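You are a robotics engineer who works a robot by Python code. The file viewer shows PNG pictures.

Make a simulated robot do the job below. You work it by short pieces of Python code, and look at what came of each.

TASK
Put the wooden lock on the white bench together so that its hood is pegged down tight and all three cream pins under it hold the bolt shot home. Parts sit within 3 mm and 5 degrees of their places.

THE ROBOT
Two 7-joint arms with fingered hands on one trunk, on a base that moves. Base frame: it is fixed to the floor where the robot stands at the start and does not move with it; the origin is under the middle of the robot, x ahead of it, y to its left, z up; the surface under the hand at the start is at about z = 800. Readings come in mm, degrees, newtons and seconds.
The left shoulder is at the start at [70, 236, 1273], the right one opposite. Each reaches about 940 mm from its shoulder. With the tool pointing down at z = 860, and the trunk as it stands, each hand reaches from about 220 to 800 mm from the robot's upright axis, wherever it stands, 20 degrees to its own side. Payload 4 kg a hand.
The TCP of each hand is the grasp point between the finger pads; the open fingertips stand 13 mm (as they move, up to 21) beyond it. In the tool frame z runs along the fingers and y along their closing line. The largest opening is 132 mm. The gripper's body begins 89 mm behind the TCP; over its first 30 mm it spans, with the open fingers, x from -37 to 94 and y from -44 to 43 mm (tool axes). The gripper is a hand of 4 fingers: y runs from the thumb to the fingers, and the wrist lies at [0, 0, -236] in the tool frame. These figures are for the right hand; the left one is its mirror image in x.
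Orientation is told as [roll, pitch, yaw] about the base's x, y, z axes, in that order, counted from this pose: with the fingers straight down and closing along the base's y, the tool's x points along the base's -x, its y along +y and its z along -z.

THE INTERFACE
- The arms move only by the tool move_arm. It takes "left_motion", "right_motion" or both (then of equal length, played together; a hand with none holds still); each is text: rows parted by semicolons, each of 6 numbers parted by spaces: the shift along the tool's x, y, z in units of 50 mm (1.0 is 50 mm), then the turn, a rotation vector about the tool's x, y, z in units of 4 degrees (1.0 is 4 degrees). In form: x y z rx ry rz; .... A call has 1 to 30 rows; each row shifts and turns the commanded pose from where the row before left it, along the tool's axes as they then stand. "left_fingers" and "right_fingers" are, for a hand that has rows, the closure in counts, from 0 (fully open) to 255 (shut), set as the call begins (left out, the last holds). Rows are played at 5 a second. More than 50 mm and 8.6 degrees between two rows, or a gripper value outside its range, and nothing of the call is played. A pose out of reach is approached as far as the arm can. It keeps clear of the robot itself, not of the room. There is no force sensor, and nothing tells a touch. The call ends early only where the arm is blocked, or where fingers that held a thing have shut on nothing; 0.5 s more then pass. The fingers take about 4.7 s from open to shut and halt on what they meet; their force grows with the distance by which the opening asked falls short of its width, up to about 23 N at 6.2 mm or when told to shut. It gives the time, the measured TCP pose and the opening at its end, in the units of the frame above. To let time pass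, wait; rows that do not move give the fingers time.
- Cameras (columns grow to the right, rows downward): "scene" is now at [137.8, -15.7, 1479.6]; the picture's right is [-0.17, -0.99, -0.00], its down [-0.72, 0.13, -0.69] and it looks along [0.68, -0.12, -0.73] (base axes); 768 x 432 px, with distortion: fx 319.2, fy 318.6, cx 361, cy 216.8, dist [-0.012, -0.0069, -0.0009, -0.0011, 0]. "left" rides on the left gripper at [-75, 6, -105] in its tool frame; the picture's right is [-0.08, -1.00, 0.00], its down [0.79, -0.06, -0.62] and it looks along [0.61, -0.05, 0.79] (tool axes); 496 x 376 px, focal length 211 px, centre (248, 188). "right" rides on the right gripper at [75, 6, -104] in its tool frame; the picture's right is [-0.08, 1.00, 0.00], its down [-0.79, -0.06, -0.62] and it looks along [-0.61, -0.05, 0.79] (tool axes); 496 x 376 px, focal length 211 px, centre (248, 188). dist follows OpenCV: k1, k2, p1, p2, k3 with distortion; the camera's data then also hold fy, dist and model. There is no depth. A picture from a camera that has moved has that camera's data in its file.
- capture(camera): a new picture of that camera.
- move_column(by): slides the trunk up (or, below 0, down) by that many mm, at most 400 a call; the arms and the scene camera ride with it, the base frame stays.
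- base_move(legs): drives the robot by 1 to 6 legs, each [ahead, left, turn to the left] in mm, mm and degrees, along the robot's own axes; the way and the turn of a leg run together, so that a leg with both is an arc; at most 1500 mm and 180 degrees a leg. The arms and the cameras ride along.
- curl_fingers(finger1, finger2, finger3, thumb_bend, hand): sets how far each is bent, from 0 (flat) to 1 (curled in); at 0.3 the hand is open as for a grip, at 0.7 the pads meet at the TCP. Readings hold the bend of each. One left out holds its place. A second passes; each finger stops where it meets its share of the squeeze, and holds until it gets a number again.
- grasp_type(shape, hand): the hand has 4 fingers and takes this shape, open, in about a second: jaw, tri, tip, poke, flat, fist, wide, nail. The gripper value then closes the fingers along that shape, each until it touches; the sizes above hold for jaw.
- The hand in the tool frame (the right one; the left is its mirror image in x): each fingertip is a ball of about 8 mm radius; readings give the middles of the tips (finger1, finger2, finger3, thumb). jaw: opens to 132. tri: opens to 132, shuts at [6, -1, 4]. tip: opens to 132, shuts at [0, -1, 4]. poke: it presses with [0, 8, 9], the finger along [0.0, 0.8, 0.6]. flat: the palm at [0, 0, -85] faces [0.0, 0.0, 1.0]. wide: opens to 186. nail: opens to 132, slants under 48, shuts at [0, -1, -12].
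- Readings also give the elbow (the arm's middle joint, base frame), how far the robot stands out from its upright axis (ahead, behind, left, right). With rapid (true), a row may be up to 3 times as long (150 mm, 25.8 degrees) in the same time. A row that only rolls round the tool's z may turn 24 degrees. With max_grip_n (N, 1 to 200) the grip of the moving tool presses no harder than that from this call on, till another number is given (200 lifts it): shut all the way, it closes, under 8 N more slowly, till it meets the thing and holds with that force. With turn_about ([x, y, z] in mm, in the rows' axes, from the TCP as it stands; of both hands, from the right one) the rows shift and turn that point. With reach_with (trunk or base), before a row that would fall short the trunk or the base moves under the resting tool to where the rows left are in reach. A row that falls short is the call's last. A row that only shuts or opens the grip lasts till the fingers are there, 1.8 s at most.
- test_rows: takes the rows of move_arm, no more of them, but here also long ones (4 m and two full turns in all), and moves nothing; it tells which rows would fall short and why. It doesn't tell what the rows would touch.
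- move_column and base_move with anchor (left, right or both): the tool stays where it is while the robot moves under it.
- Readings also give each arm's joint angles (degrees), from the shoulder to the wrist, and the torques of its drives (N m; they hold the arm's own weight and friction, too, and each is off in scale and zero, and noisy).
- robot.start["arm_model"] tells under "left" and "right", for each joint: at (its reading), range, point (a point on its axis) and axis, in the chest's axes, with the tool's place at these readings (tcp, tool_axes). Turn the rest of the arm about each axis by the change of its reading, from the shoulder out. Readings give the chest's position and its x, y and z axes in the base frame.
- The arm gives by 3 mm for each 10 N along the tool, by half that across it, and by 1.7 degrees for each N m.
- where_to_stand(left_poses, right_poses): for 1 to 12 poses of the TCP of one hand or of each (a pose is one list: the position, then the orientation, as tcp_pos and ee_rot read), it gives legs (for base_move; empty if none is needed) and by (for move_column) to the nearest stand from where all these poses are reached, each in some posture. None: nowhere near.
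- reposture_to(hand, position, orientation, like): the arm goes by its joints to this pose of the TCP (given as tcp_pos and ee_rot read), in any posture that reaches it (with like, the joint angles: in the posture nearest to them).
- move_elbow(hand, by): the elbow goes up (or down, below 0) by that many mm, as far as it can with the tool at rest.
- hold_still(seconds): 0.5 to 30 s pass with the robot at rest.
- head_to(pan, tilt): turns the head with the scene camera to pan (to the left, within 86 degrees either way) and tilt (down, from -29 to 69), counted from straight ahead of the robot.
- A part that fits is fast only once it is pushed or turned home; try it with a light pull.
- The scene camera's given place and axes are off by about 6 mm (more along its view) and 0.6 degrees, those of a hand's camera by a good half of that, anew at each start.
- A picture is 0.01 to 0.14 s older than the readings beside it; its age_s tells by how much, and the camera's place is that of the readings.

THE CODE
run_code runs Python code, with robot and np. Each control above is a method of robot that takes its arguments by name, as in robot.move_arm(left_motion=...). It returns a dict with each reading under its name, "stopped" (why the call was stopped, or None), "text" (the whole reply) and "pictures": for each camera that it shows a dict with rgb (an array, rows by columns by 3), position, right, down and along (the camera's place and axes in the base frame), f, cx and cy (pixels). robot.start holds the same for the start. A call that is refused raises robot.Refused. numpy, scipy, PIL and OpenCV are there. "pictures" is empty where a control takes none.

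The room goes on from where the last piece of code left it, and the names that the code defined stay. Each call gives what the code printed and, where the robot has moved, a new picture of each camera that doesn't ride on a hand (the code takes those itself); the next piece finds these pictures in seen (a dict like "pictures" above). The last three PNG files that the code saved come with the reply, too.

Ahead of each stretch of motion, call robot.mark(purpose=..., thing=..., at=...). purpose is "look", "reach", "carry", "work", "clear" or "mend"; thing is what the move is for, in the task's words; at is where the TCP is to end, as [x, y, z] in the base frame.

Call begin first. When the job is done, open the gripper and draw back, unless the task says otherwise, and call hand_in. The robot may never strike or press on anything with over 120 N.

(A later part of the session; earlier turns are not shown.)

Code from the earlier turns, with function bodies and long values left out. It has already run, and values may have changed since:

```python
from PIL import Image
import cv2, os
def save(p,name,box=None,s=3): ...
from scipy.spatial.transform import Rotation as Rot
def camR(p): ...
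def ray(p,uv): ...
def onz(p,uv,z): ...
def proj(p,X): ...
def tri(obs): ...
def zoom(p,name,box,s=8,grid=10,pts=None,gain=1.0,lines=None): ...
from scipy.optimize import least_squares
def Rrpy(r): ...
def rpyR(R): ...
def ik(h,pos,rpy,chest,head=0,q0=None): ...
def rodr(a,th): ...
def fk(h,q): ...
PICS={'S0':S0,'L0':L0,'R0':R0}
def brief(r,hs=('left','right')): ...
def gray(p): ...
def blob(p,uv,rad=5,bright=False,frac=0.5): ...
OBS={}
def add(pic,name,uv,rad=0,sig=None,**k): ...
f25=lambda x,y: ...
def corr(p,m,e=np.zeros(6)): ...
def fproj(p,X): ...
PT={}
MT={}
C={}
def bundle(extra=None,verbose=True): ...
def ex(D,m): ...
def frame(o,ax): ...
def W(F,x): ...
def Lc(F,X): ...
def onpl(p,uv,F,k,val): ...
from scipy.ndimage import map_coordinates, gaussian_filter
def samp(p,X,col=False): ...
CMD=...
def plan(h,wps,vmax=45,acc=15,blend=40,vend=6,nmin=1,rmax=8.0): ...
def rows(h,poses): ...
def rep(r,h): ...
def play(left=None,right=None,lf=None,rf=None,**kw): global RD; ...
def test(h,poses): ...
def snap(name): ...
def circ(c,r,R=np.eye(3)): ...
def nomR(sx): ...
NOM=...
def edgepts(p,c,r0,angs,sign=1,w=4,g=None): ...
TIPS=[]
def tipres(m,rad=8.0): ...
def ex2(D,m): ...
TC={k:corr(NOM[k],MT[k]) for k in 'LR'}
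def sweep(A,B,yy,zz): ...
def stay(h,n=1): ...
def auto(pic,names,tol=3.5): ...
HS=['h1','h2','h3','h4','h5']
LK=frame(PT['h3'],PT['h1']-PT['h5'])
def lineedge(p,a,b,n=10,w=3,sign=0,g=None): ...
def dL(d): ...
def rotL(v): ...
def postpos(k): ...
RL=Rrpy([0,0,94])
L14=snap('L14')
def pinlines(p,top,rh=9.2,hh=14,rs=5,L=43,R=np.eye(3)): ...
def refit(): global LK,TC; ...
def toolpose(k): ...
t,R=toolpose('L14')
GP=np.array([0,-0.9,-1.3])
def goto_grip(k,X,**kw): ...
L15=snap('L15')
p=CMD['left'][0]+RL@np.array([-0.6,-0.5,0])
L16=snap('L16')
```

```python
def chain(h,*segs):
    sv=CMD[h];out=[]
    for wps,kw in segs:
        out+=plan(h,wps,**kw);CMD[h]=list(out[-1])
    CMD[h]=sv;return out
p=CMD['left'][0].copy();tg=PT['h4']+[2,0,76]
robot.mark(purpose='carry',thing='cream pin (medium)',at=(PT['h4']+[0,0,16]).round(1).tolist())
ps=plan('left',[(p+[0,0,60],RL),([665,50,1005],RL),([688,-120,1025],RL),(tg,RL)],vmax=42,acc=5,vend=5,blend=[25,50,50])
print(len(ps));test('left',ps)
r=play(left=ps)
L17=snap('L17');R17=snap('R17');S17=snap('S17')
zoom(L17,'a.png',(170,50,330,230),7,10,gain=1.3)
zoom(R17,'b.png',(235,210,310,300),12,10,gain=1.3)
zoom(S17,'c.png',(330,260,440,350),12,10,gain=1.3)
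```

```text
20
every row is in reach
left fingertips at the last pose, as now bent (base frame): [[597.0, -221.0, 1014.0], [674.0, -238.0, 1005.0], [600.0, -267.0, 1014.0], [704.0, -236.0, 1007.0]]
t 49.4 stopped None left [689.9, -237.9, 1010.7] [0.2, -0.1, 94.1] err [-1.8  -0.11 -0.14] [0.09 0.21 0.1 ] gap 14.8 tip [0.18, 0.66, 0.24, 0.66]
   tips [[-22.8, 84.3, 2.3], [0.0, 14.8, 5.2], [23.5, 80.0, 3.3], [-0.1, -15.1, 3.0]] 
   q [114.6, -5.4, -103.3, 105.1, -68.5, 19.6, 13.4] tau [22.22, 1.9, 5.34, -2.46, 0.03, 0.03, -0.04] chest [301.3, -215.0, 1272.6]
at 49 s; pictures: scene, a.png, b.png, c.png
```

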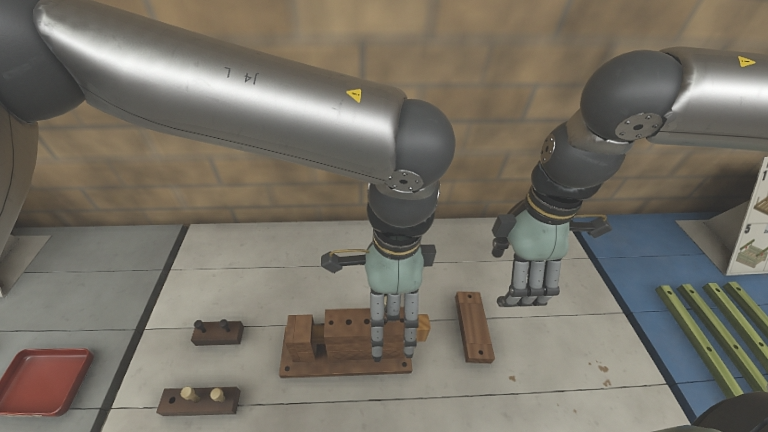

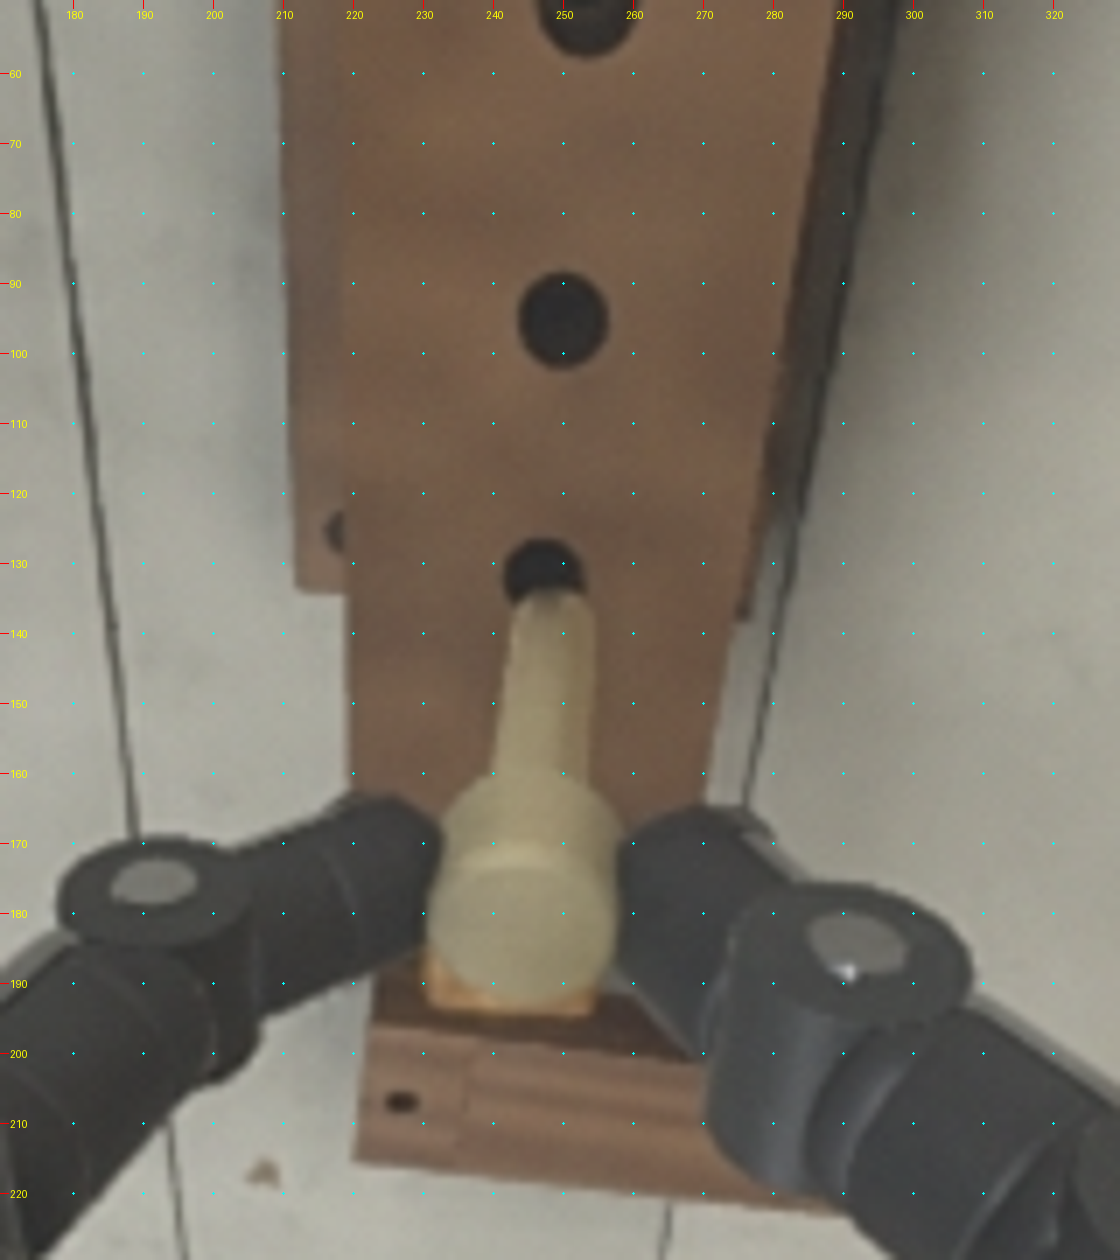

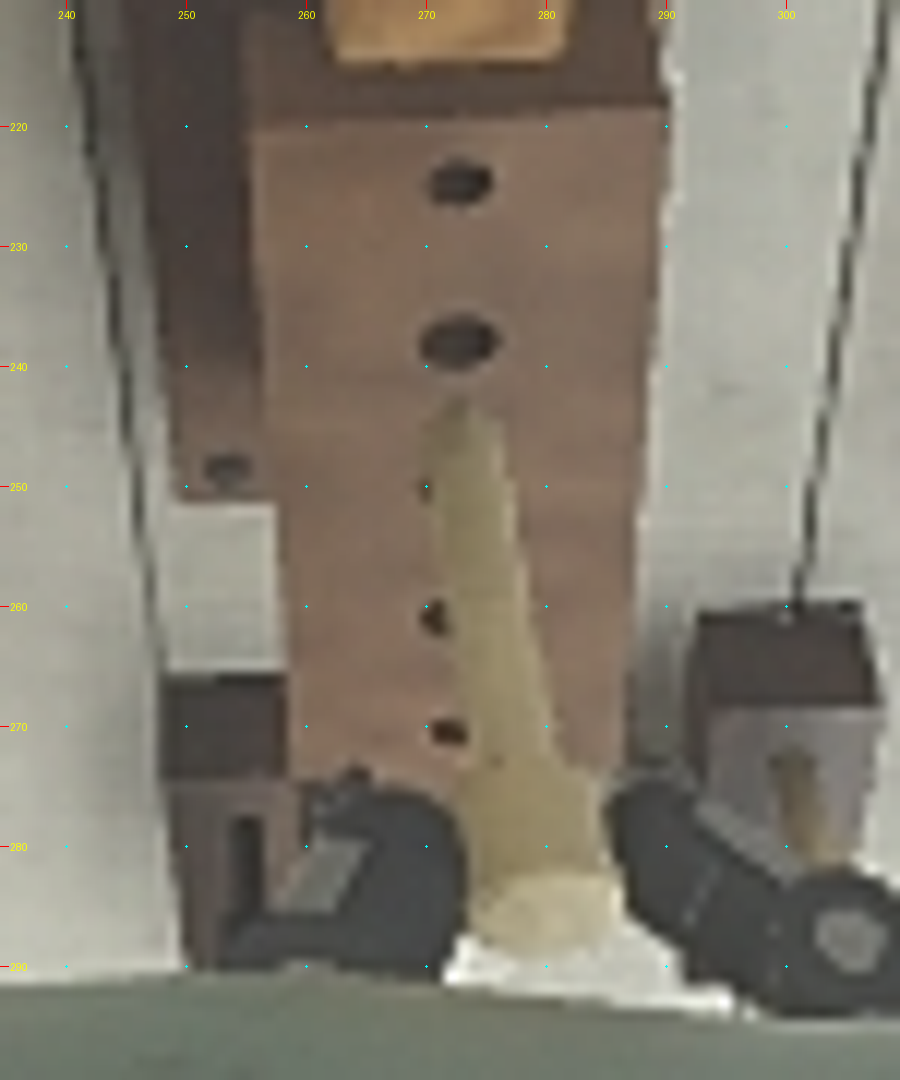

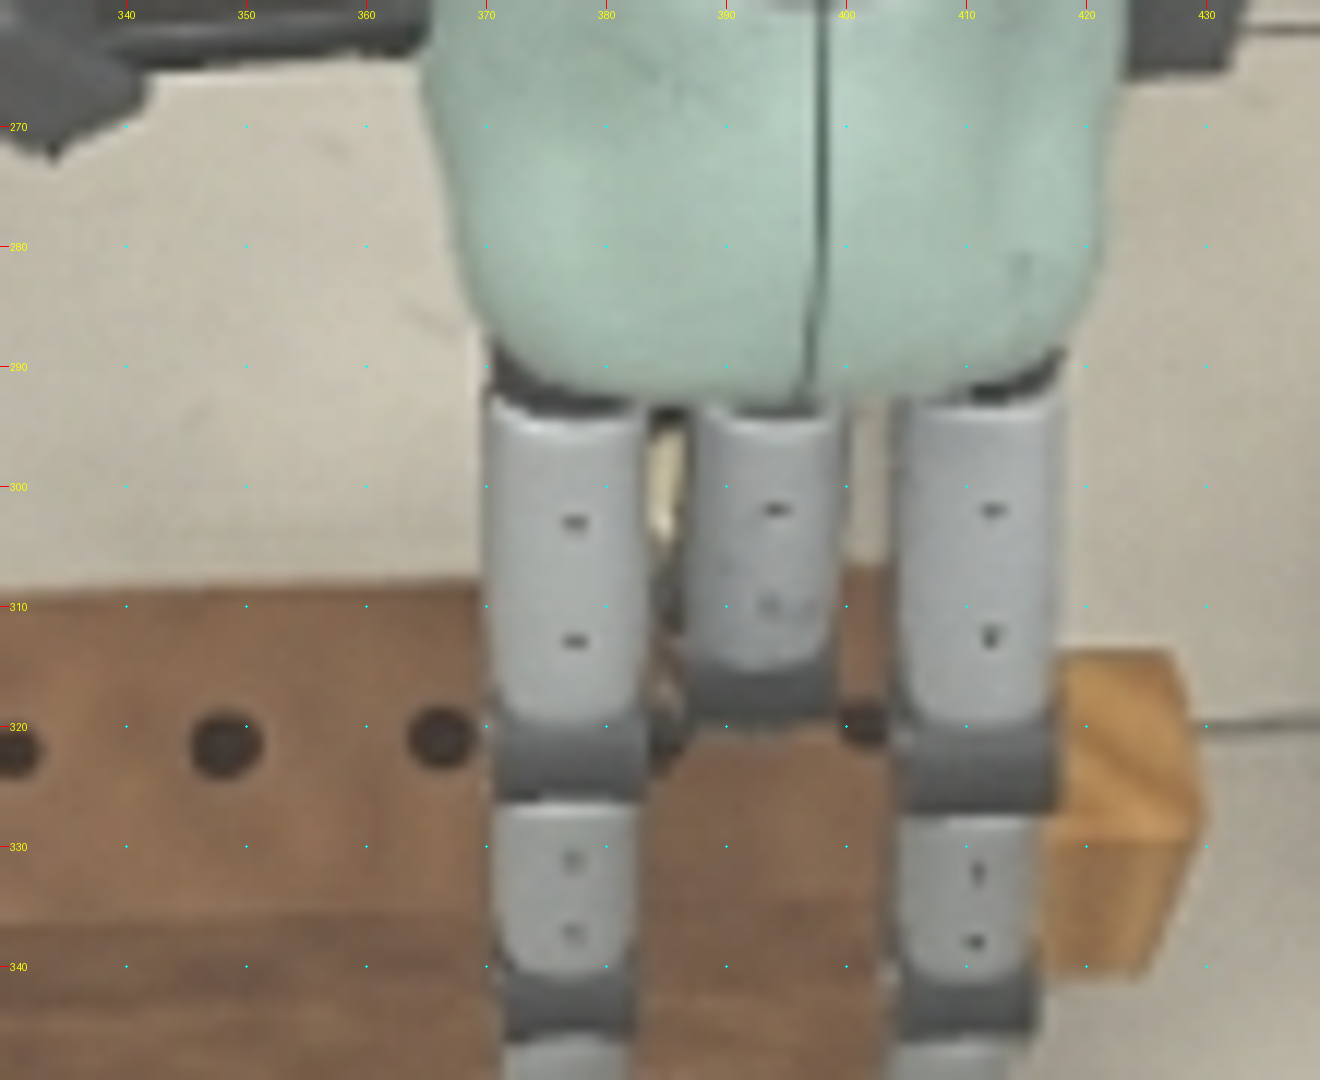

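```python
def locate(k,sig=(.12,1.)):
    ns=[n for (a,n) in OBS if a==k and n in PT];X=np.array([PT[n] for n in ns]);U=np.array([OBS[k,n][0] for n in ns]);S_=np.array([OBS[k,n][1] for n in ns])[:,None]
    f=lambda e:np.r_[e/np.repeat(sig,3),((fproj(corr(PICS[k],MT[k[0]],e),X)-U)/S_).ravel()]
    s=least_squares(f,np.zeros(6),loss='soft_l1',f_scale=2);C[k]=corr(PICS[k],MT[k[0]],s.x);print(k,s.x,ns,'max res',np.abs(fproj(C[k],X)-U).max().round(2))
def pinparts(x,G):
    top=x[:3];R=Rot.from_rotvec(np.radians([x[3],x[4],0])).as_matrix();z=R[:,2];L=x[5]
    head=np.vstack([circ(top,G['rh']-1,R),circ(top-z*1,G['rh'],R),circ(top-z*(G['hh']-.7),G['rh'],R),circ(top-z*G['hh'],G['rh']-.7,R)])
    sh=np.vstack([circ(top-z*G['hh'],G['rs'],R),circ(top-z*(L-G['cl']),G['rs'],R),circ(top-z*L,G['rs']-G['cr'],R)])
    return head,sh,top-z*L,z
def hullsamples(uv,step=1.5):
    H=cv2.convexHull(uv.astype(np.float32))[:,0].astype(float);H=np.vstack([H,H[:1]]);d=np.diff(H,axis=0);l=np.linalg.norm(d,axis=1);s=np.r_[0,np.cumsum(l)];c=H.mean(0);out=[]
    for t in np.arange(0,s[-1],step):
        i=min(np.searchsorted(s,t,'right')-1,len(l)-1);q=H[i]+d[i]*(t-s[i])/l[i];n=np.array([d[i,1],-d[i,0]])/l[i]
        out.append((q,n if n@(q-c)>0 else -n))
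    return out,H
def fitpin(keys,x0,G,sign=-1,sL=.7,mingrad=4,ws=(3,2,1.5)):
    x=np.array(x0,float)
    for w in ws:
        E=[]
        for k in keys:
            g=gray(PICS[k]);hd,sh,_,_=pinparts(x,G);(sa,Ha),(sb,Hb)=hullsamples(fproj(C[k],hd)),hullsamples(fproj(C[k],sh),1.)
            for j,(ss,Ho) in enumerate(((sa,Hb),(sb,Ha))):
                for q,n in ss:
                    if cv2.pointPolygonTest(Ho.astype(np.float32),tuple(map(float,q)),True)>-1.5: continue
                    if j==0 and abs(n[0])>.8: continue
                    rr=np.arange(-w-1,w+1,.1);xy=q+rr[:,None]*n
                    v=gaussian_filter(map_coordinates(g,[xy[:,1],xy[:,0]],order=1),4);gr=np.gradient(v)*10;gr=(np.abs(gr) if sign==0 else sign*gr)[10:-10];i=gr.argmax()
                    if gr[i]>mingrad and 0<i<len(gr)-1: E.append((k,j,n,xy[10+i]))
        def f(y):
            pp=pinparts(y,G);U={(k,j):fproj(C[k],pp[j]) for k in keys for j in(0,1)}
            return np.r_[[((U[k,j]@n).max()-n@e)/.4 for k,j,n,e in E],(y[5]-x0[5])/sL]
        s=least_squares(f,x,loss='soft_l1',diff_step=None);x=s.x
    hd,sh,tip,z=pinparts(x,G)
    print('top',Lc(LK,x[:3]),'tip',Lc(LK,tip),'lean deg',np.degrees((z@LK[1])[:2]),'L',x[5].round(2),'rms px',(np.sqrt(np.mean(s.fun**2))*.4).round(2),len(E))
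    ims=[]
    for k in keys:
        U=fproj(C[k],np.vstack([hd,sh]));c=U.mean(0);hgt=int(np.ptp(U[:,1])/2+18);c[1]=(U[:,1].max()+U[:,1].min())/2
        box=(int(c[0]-hgt*.7),int(c[1]-hgt),int(c[0]+hgt*.7),int(c[1]-hgt)+2*hgt)
        zoom(PICS[k],'/tmp/z.jpg',box,450/hgt,10,pts=[e for kk,j,n,e in E if kk==k][::3],gain=G.get('gain',1.3),lines=[hullsamples(fproj(C[k],q))[1] for q in(hd,sh)]);ims.append(np.array(Image.open('/tmp/z.jpg'))[:898])
    Image.fromarray(np.hstack(ims)).save('fit.png')
    return x,tip,z
GPIN=dict(rh=9.1,hh=13,rs=5,cl=3,cr=1.5)
auto('L17',['h2','h3','hoodN']);auto('R17',['h4','h5','sFR','sBR','hoodF','hoodN'])
add('L17','h4',(247.1,132.0),0,.3)
refit()
t,R=toolpose('L17');print(Lc(LK,t),rpyR(R),[Lc(LK,PT[h]) for h in HS])
print('hole dia px',blob(L17,(250,95),9), np.ptp(fproj(C['L17'],circ(PT['h3'],5.5)),axis=0))
x,tip,z=fitpin(['L17','R17'],np.r_[t+R@[0,0,-1.3],0,-1.5,66.5],GPIN)
```

```text
S [ 0.36 -0.51  0.18 -1.66  3.23  1.85] +- [0.11 0.1  0.09 1.19 1.18 1.05]
L [ 0.13 -0.18 -0.38  1.74 -0.95 -5.56] +- [0.11 0.09 0.08 0.28 0.3  0.4 ]
R [-0.04 -0.05  0.46 -1.85  4.74 -7.11] +- [0.09 0.09 0.07 0.25 0.25 0.48]
L0 [-0.08 -0.02 -0.03  0.37 -0.64 -0.45] rms 0.2 []
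L14 [ 0.05 -0.   -0.02 -0.2   0.07  0.45] rms 0.05 []
L17 [ 0.    0.01  0.04 -1.2  -0.22 -0.67] rms 0.06 []
L2 [-0.01 -0.04  0.13 -0.3   0.41 -0.48] rms 0.24 [('rackBRtop', [-1.1, 0.3])]
L7 [ 0.05  0.07  0.02 -0.35  0.44 -0.55] rms 0.05 []
R0 [ 0.07 -0.05 -0.01  0.94  0.42  1.65] rms 0.14 []
R1 [-0.12 -0.03 -0.1   0.24 -1.67 -0.36] rms 0.05 []
R10 [ 0.   -0.   -0.02 -0.22 -0.4   0.18] rms 0.03 []
R14 [ 0.01 -0.02  0.    0.1   0.3   0.03] rms 0.03 []
R17 [ 0.03  0.01 -0.07 -0.48  0.36  0.05] rms 0.05 []
R2 [ 0.04 -0.03 -0.01  0.57  0.42 -0.63] rms 0.07 []
R3 [-0.07  0.07  0.05 -0.5  -1.08  0.47] rms 0.04 []
R7 [-0.   -0.01  0.05  0.91 -0.14  0.09] rms 0.06 []
R9 [ 0.02  0.   -0.   -0.08  0.39 -0.17] rms 0.01 []
S0 [ 0.02 -0.02 -0.01 -0.09 -0.09 -0.31] rms 0.15 []
S14 [-0.01 -0.01  0.    0.07 -0.1   0.35] rms 0.04 []
S2 [ 0.02  0.01  0.01 -0.18  0.25 -0.3 ] rms 0.15 []
S7 [-0.01 -0.    0.01  0.15  0.02  0.28] rms 0.04 []
[ -1.5  -32.11  75.84] [ 0.23 -0.11 94.05] [array([-0.06, 63.08,  0.02]), array([-0.12, 32.17,  0.  ]), array([0., 0., 0.]), array([ -0.15, -31.95,  -0.01]), array([ -0.06, -63.13,   0.  ])]
hole dia px (array([249.95,  95.28]), np.float64(13.262122605341503)) [13.31 14.09]
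top [ -1.61 -32.34  76.83] tip [  1.61 -33.43   8.38] lean deg [-2.69  0.91] L 68.53 rms px 0.35 134
at 49 s; pictures: fit.png
```

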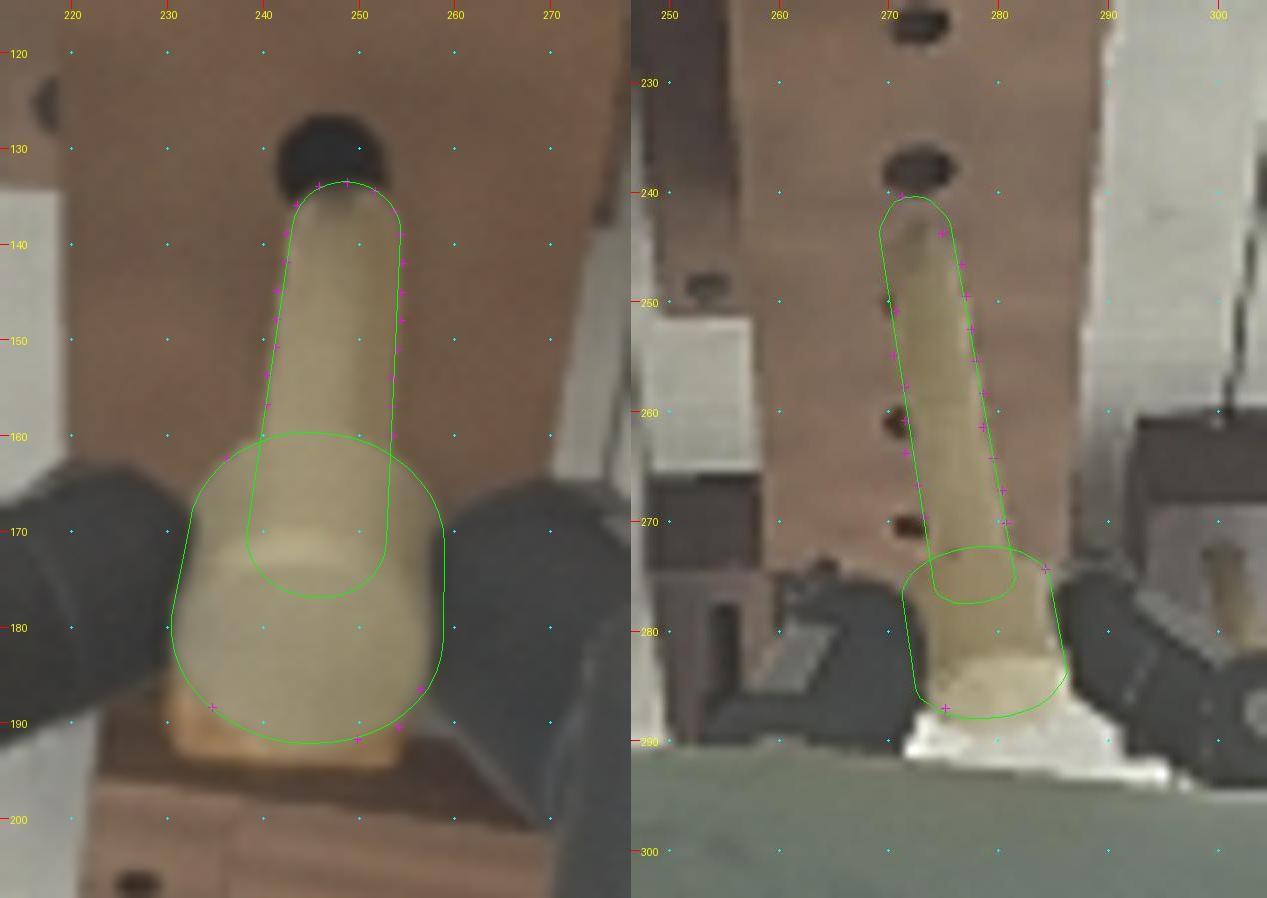

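```python
def yel(p): a=p['rgb'].astype(float);return 4*(a[...,1]-.8*a[...,0])
import inspect
_gray=gray
def fitpin2(keys,x0,G,chan,**kw):
    global gray
    m={id(PICS[k]):chan[k] for k in chan}
    gray=lambda p:m.get(id(p),_gray)(p)
    try: return fitpin(keys,x0,G,**kw)
    finally: gray=_gray
for cl,cr in((3,1.5),(.1,.1),(1.5,1.)):
    GPIN=dict(rh=9.0,hh=13,rs=4.9,cl=cl,cr=cr)
    x,tip,z=fitpin2(['L17','R17'],np.r_[t+R@[0,0,-1.3],0,-2.5,66.],GPIN,{'R17':yel},sL=3)
print(_gray(R17)[238:248,268:279].round())
a=R17['rgb'].astype(float);zoom(np.clip((a-70)*4,0,255),'a.png',(262,232,286,256),40,2)
a=L17['rgb'].astype(float);zoom(np.clip((a-20)*2.2,0,255),'b.png',(236,122,260,146),40,2)
```

```text
top [ -1.85 -31.85  77.92] tip [  1.5  -31.13  13.14] lean deg [-2.97 -0.63] L 64.87 rms px 0.34 137
top [ -1.43 -30.85  78.83] tip [  1.07 -31.83  14.74] lean deg [-2.23  0.88] L 64.14 rms px 0.35 140
top [ -1.43 -31.1   78.59] tip [  1.1  -31.64  13.76] lean deg [-2.23  0.48] L 64.88 rms px 0.32 140
[[ 86.  83.  47.  48.  50.  47.  44.  35.  57.  88.  86.]
 [ 84.  88.  48.  48.  48.  45.  41.  38.  82.  86.  84.]
 [ 81.  84.  80.  65.  57.  54.  68.  91.  89.  88.  85.]
 [ 79.  80.  81.  83.  88.  87.  90.  88.  87.  86.  88.]
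 [ 82.  81.  82.  84.  84.  84.  87.  84.  85.  85.  86.]
 [ 85.  85.  84.  86.  77.  73.  84.  85.  85.  82.  85.]
 [ 86.  87.  89.  80.  72.  75.  93.  87.  82.  81.  85.]
 [ 87.  87.  78.  78.  78.  82.  95.  95.  97.  84.  87.]
 [ 85.  86.  83.  79.  79.  83.  92.  98.  99.  86.  88.]
 [ 85.  85.  80.  81.  80.  86.  93.  99. 109.  89.  89.]]
at 49 s; pictures: fit.png, a.png, b.png
```

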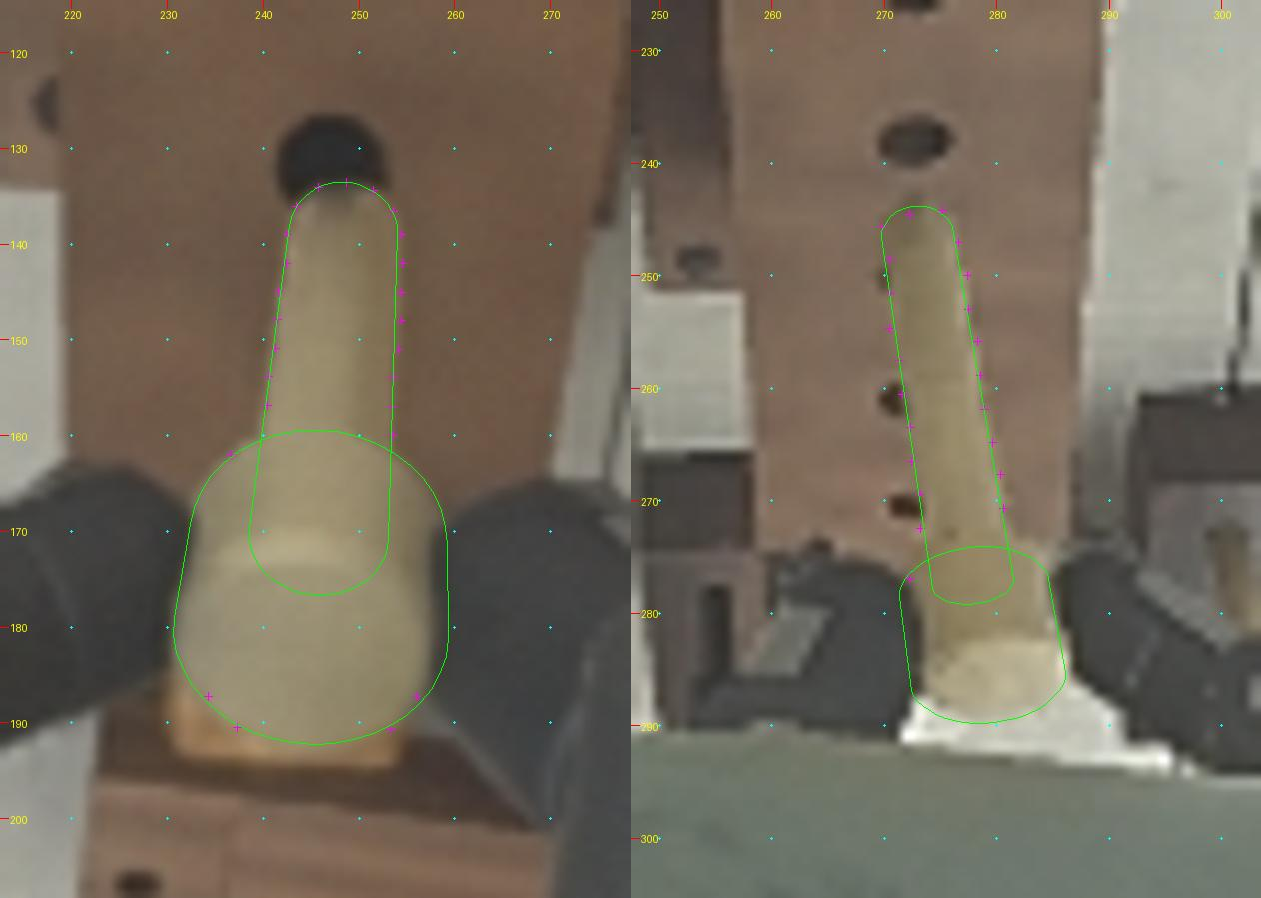

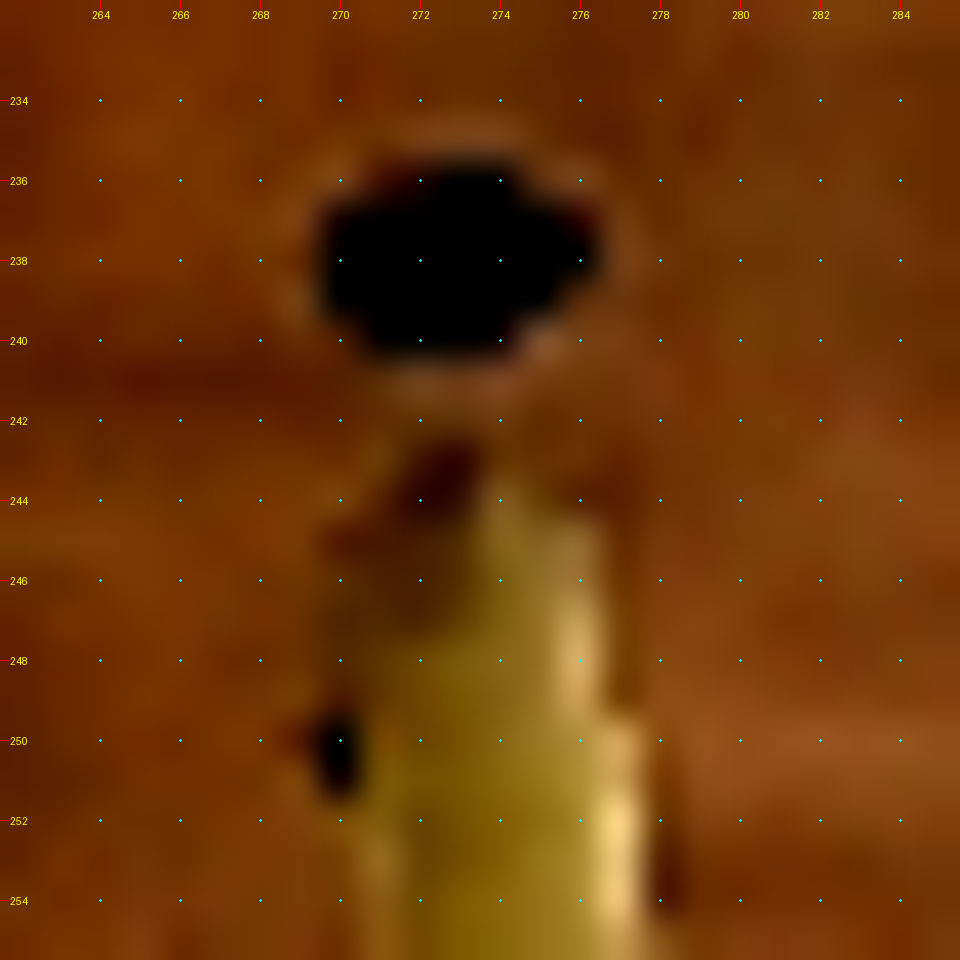

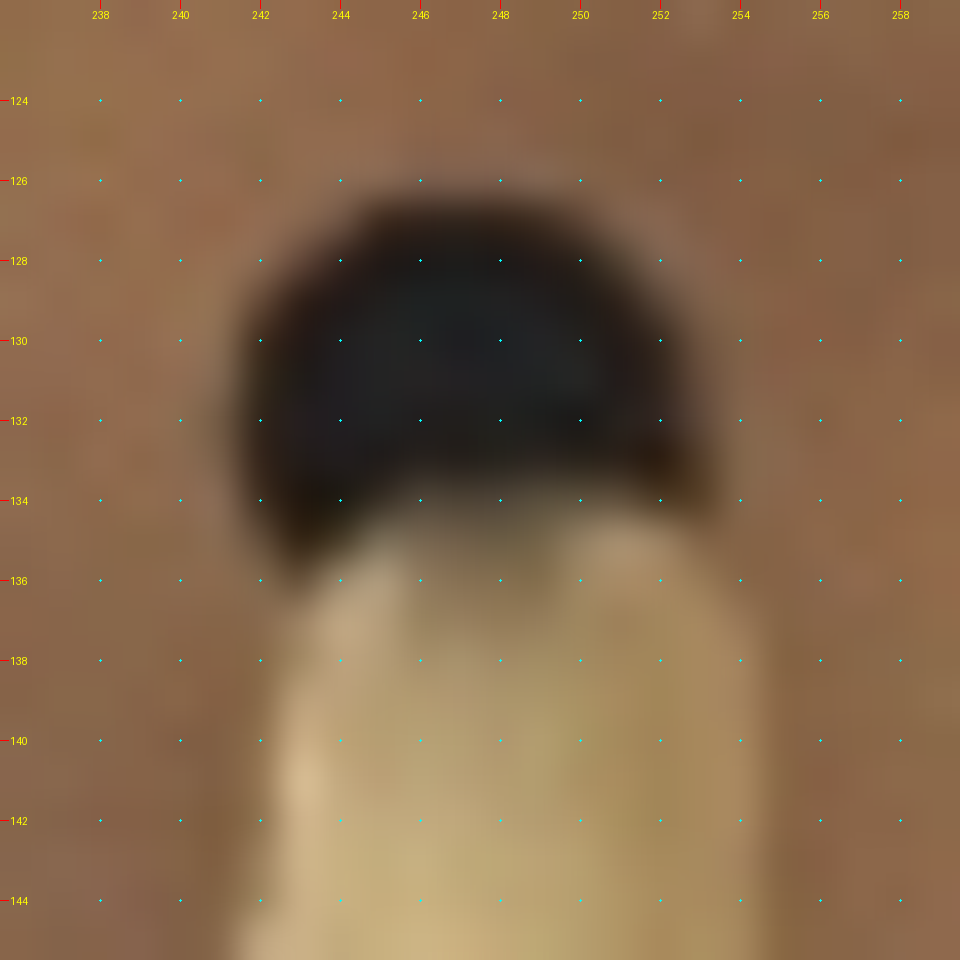

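```python
def align(h,tipL,leanL,goalL):
    Q=rotL([leanL[1],-leanL[0],0]);t,_=toolpose(LASTL if h=='left' else LASTR)
    tipW=W(LK,tipL);d=W(LK,goalL)+Q@(t-tipW)-t
    return CMD[h][0]+d,Q@CMD[h][1]
LASTL='L17'
pa,Ra=align('left',[1.3,-32.1,11.3],[-2.5,0.1],[-0.1,-32,3])
r=play(left=plan('left',[(pa,Ra)],vmax=4,acc=3,vend=2))
L18=snap('L18');R18=snap('R18')
auto('L18',['h2','h3','hoodN']);auto('R18',['h5','sFR','sBR','hoodF','hoodN']);locate('L18');locate('R18')
GPIN=dict(rh=9.0,hh=13,rs=4.9,cl=3,cr=1.5)
t,R=toolpose('L18');print(Lc(LK,t),rpyR(R))
t7,R7_=toolpose('L17');tipT=(W(LK,[1.3,-32.1,11.3])-t7)@R7_;print('tip carried',Lc(LK,t+R@tipT),tipT)
x,tip,z=fitpin(['L18','R18'],np.r_[t+R@[0,0,-1.6],0,0,66.3],GPIN,sL=.2)
```

```text
t 50.3 stopped None left [690.0, -236.4, 1002.6] [2.4, -0.3, 94.2] err [-3.12  1.3  -0.  ] [ 0.21 -0.09  0.2 ] gap 14.8 tip [0.18, 0.66, 0.24, 0.66]
   tips [[-22.8, 84.3, 2.3], [0.0, 14.8, 5.2], [23.5, 80.0, 3.3], [-0.1, -15.1, 3.0]] 
   q [113.4, -5.6, -104.2, 103.1, -68.3, 21.2, 11.5] tau [22.63, 1.37, 5.25, -2.66, -0.07, 0.15, -0.05] chest [301.5, -215.1, 1272.6]
L18 [ 0.07 -0.04  0.05 -0.39  0.63 -0.51] ['h2', 'h3', 'hoodN'] max res 0.07
R18 [ 0.01  0.02 -0.05 -0.63  0.26  0.06] ['h5', 'sFR', 'sBR', 'hoodF', 'hoodN'] max res 0.16
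[ -0.08 -31.4   68.57] [ 2.45 -0.3  94.04]
tip carried [  0.22 -31.18   3.97] [ 0.11 -3.06 64.53]
top [ -0.31 -31.39  70.47] tip [  0.5  -31.     4.13] lean deg [-0.7  -0.34] L 66.34 rms px 0.36 123
at 50 s; pictures: scene, fit.png
```

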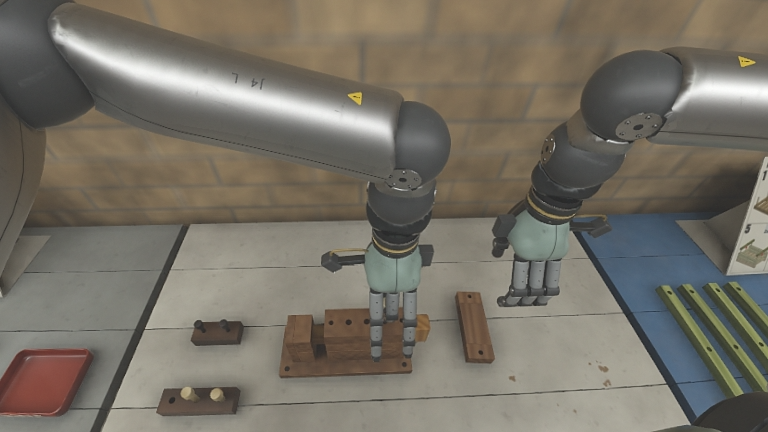

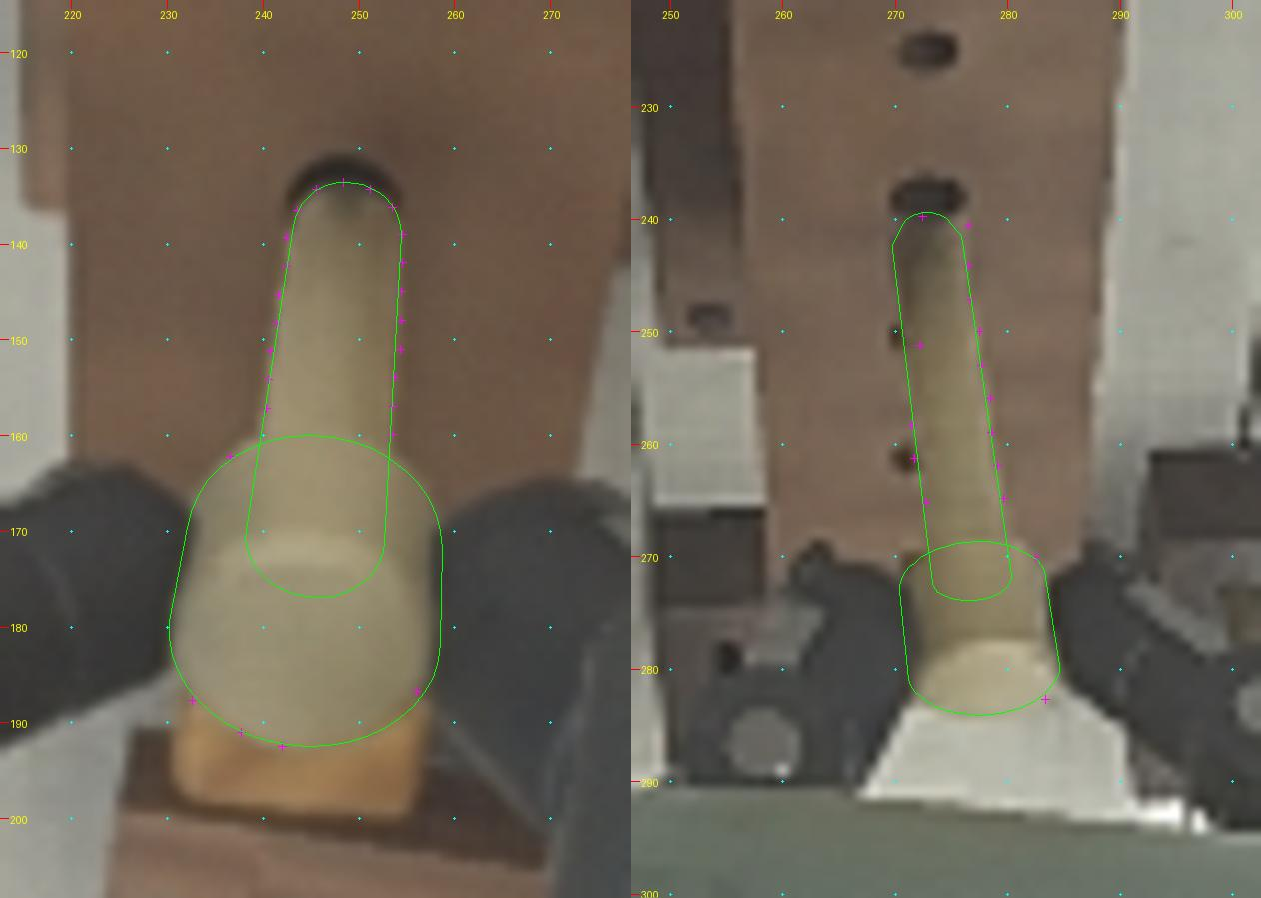

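```python
p=CMD['left'][0].copy()
r=play(left=[(p+dL([-.4,-.8,-z_]),Ra) for z_ in(1,3,5.5,8.5,12,16,20)])
L19=snap('L19');R19=snap('R19')
def pair(a,b,name='a.png',ba=(200,110,296,210),bb=(240,215,310,290),gain=1.3):
    zoom(PICS[a],'/tmp/a.jpg',ba,900/(ba[3]-ba[1]),10,gain=gain);zoom(PICS[b],'/tmp/b.jpg',bb,900/(bb[3]-bb[1]),10,gain=gain)
    Image.fromarray(np.hstack([np.array(Image.open(f))[:898] for f in('/tmp/a.jpg','/tmp/b.jpg')])).save(name)
pair('L19','R19')
auto('L19',['h2','h3','hoodN']);locate('L19');t,R=toolpose('L19');print(Lc(LK,t),'tip carried',Lc(LK,t+R@tipT))
```

```text
t 52.0 stopped None left [689.9, -238.1, 983.5] [2.5, -0.3, 94.0] err [-2.87  0.43  0.9 ] [0.2  0.01 0.  ] gap 14.4 tip [0.18, 0.66, 0.26, 0.66]
   tips [[-22.8, 84.3, 2.3], [-0.3, 15.5, 4.2], [23.0, 78.4, 3.0], [-0.1, -15.1, 3.0]] 
   q [111.3, -6.3, -105.9, 102.7, -67.3, 19.0, 11.5] tau [22.93, 1.21, 5.38, -1.99, 0.04, 0.06, -0.02] chest [301.5, -215.1, 1272.6]
L19 [ 0.01  0.04  0.   -0.52  0.63 -0.29] ['h2', 'h3', 'hoodN'] max res 0.1
[ -0.47 -31.81  48.28] tip carried [ -0.32 -31.57 -16.32]
at 52 s; pictures: scene, a.png
```

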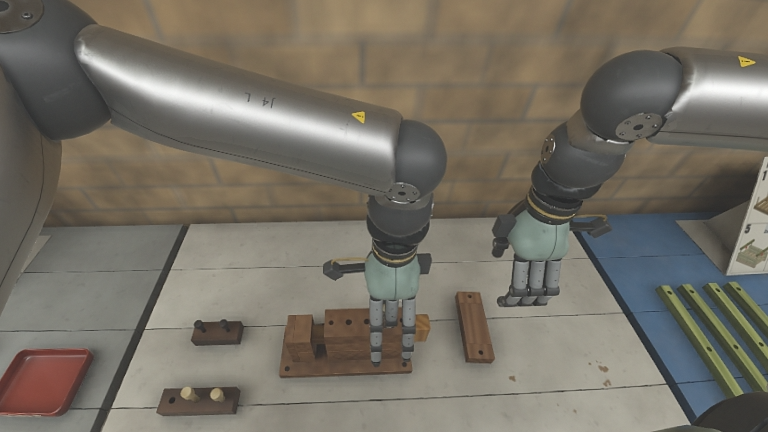

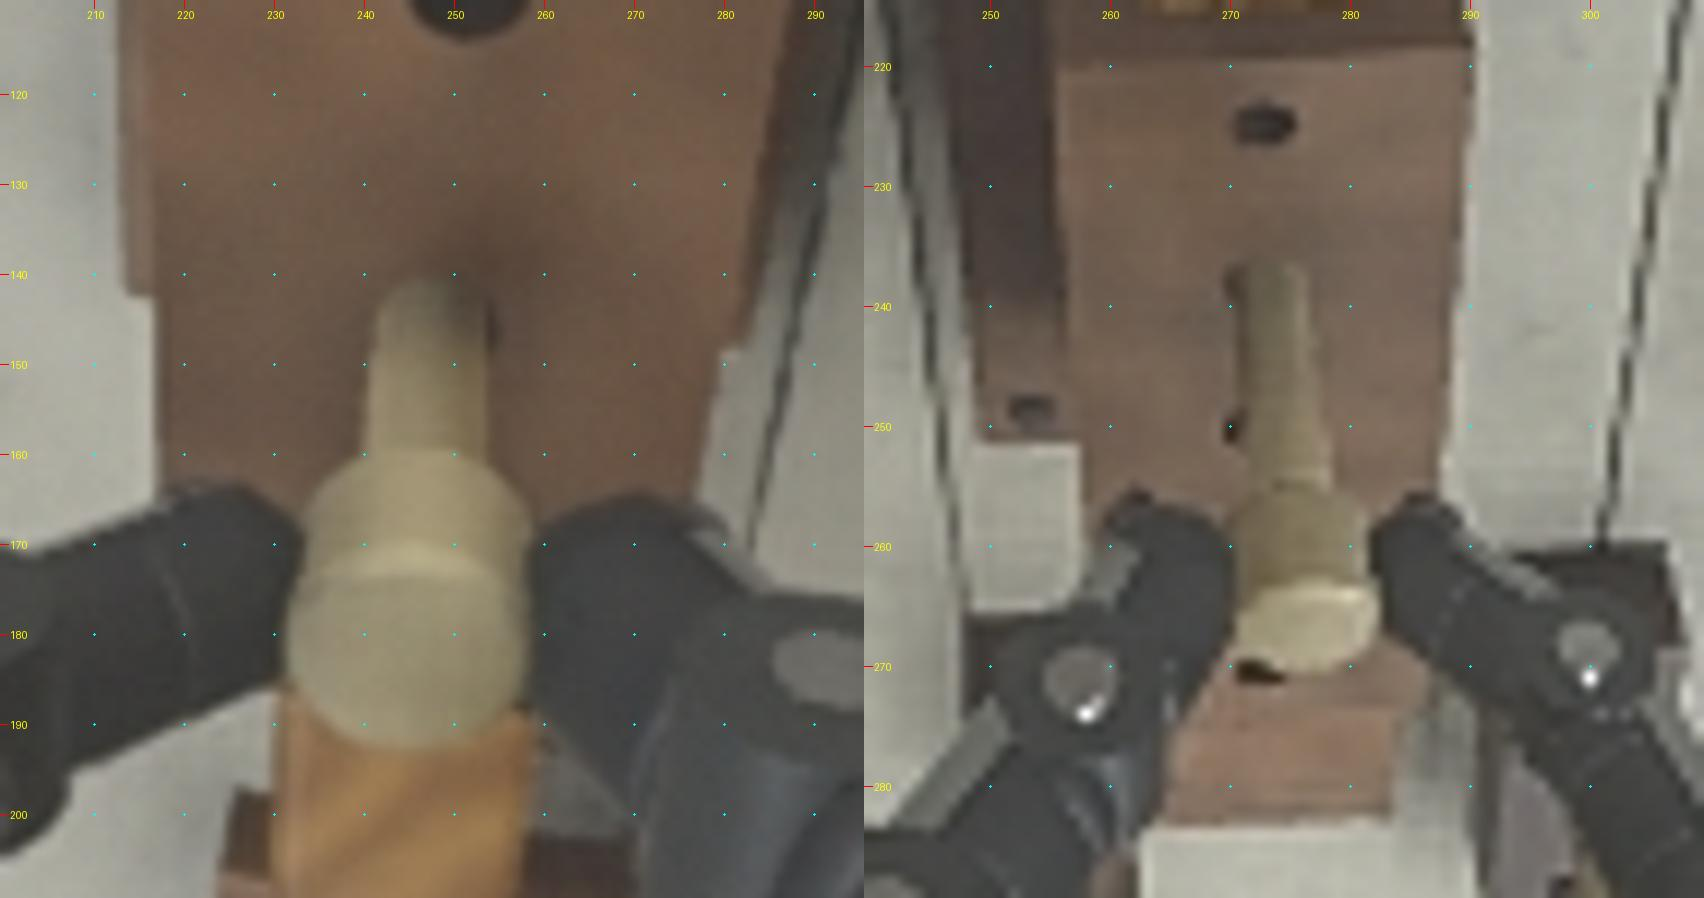

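```python
p=CMD['left'][0].copy()
r=play(left=plan('left',[(p+dL([.6,-.3,-31]),Ra)],vmax=6,acc=4,vend=3))
L20=snap('L20');R20=snap('R20');pair('L20','R20')
auto('L20',['h1','h2','h3']);locate('L20');t,R=toolpose('L20');print(Lc(LK,t),'tip carried',Lc(LK,t+R@tipT))
```

```text
t 53.7 stopped None left [691.8, -238.6, 951.4] [2.5, -0.3, 94.0] err [-1.59  0.18 -0.2 ] [0.2  0.01 0.  ] gap 14.4 tip [0.18, 0.66, 0.26, 0.66]
   tips [[-22.8, 84.3, 2.3], [-0.3, 15.5, 4.2], [23.0, 78.4, 3.0], [-0.1, -15.1, 3.0]] 
   q [108.1, -7.4, -108.6, 101.5, -65.7, 15.8, 11.0] tau [23.41, 0.86, 5.38, -1.95, 0.04, 0.01, -0.03] chest [301.5, -215.1, 1272.6]
skip L20 h1 [258.25 -26.27] [263.15 163.19] 25.9 25.7
L20 [ 0.02  0.01  0.03 -0.94  0.86 -1.37] ['h2', 'h3'] max res 0.15
[  0.55 -32.37  16.77] tip carried [  0.83 -32.02 -47.83]
at 54 s; pictures: scene, a.png
```

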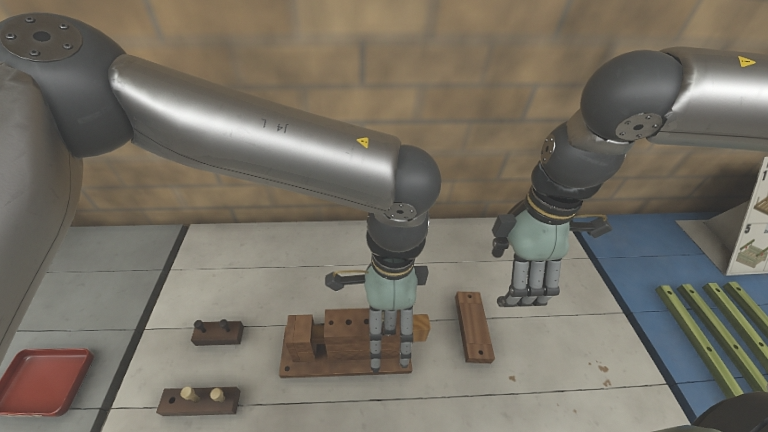

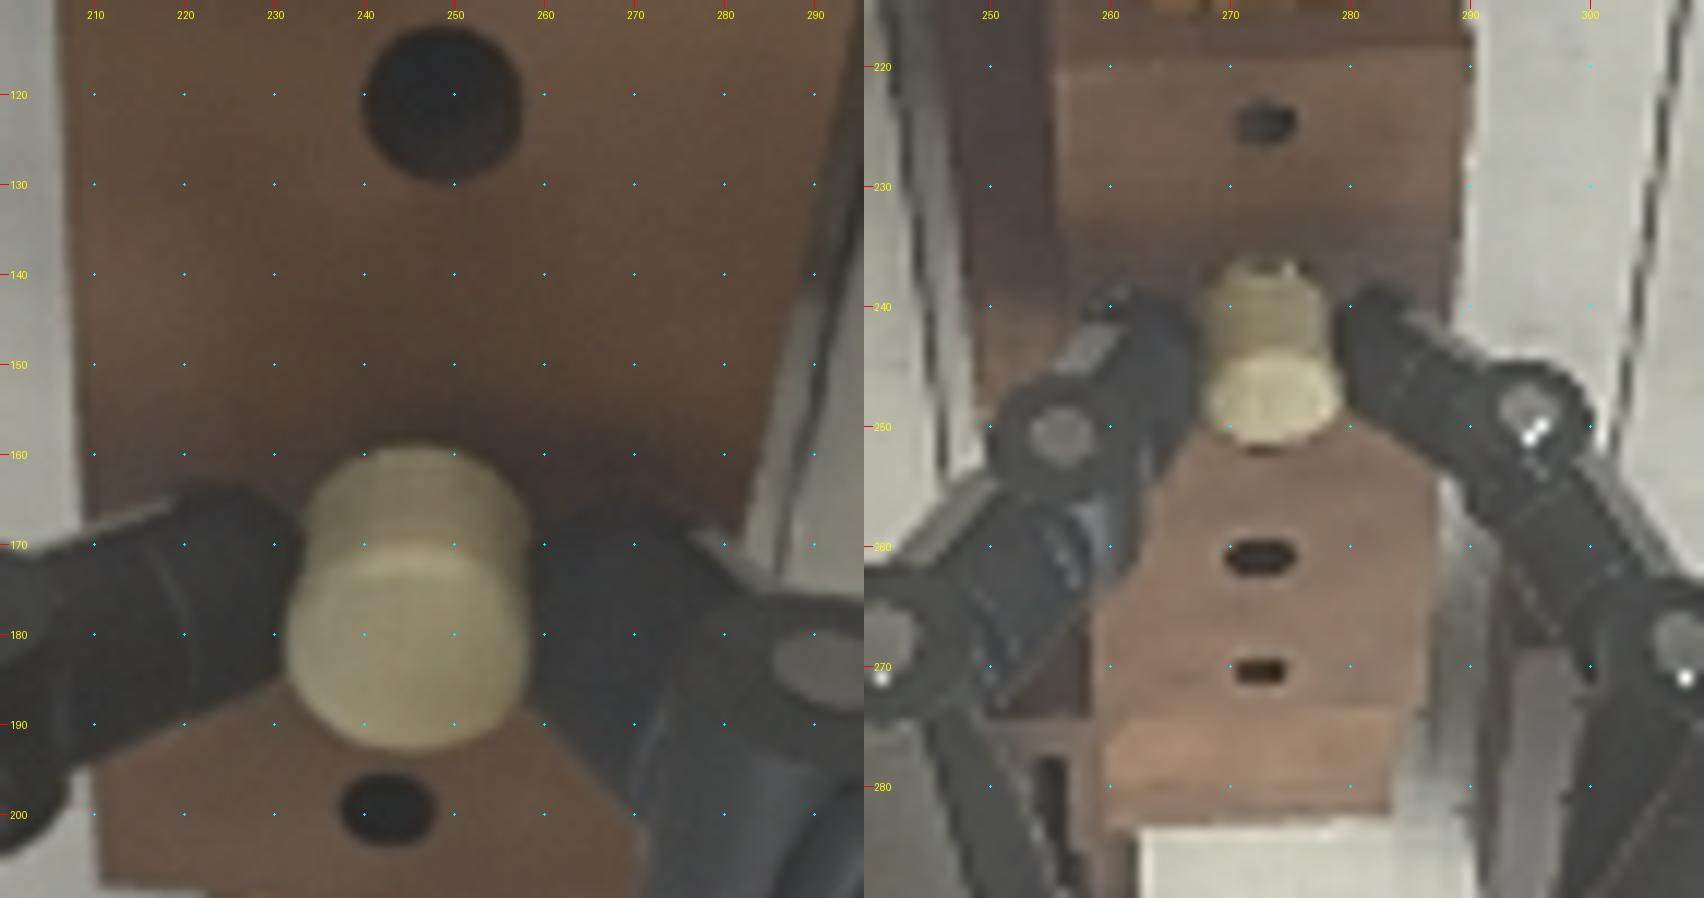

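```python
robot.mark(purpose='clear',thing='cream pin (medium)',at=(CMD['left'][0]+[0,0,30]).round(1).tolist())
r=play(left=stay('left'),lf=192)
L21=snap('L21');R21=snap('R21');pair('L21','R21')
auto('L20',['h5']);auto('L21',['h2','h3','h5']);auto('R21',['h1','h2','h5','sFR','sBR','hoodF','hoodN']);locate('L21');locate('R21');locate('L20')
print(Lc(LK,toolpose('L20')[0]),Lc(LK,toolpose('L21')[0]),Lc(LK,CMD['left'][0]))
```

```text
t 55.4 stopped None left [691.8, -238.6, 951.7] [2.3, -0.3, 94.1] err [-1.59  0.18  0.1 ] [ 0.21 -0.19  0.1 ] gap 33.4 tip [0.05, 0.6, 0.02, 0.6]
   tips [[-22.8, 98.7, -10.1], [-0.3, 23.7, 4.8], [22.9, 101.3, -10.6], [0.3, -26.9, 3.8]] 
   q [108.1, -7.4, -108.6, 101.6, -65.8, 15.7, 11.0] tau [23.14, 0.96, 5.26, -1.95, -0.02, 0.11, -0.05] chest [301.4, -215.2, 1272.6]
L21 [ 0.03  0.05 -0.02 -0.84  0.72 -1.22] ['h2', 'h3', 'h5'] max res 0.1
R21 [ 0.01  0.01 -0.08 -0.5   0.43 -0.02] ['h1', 'h2', 'h5', 'sFR', 'sBR', 'hoodF', 'hoodN'] max res 0.17
L20 [ 0.04  0.06 -0.02 -0.94  0.97 -1.68] ['h2', 'h3', 'h5'] max res 0.13
[  0.46 -32.31  17.11] [  0.54 -32.28  16.88] [  3.36 -33.12  16.81]
at 55 s; pictures: scene, a.png
```

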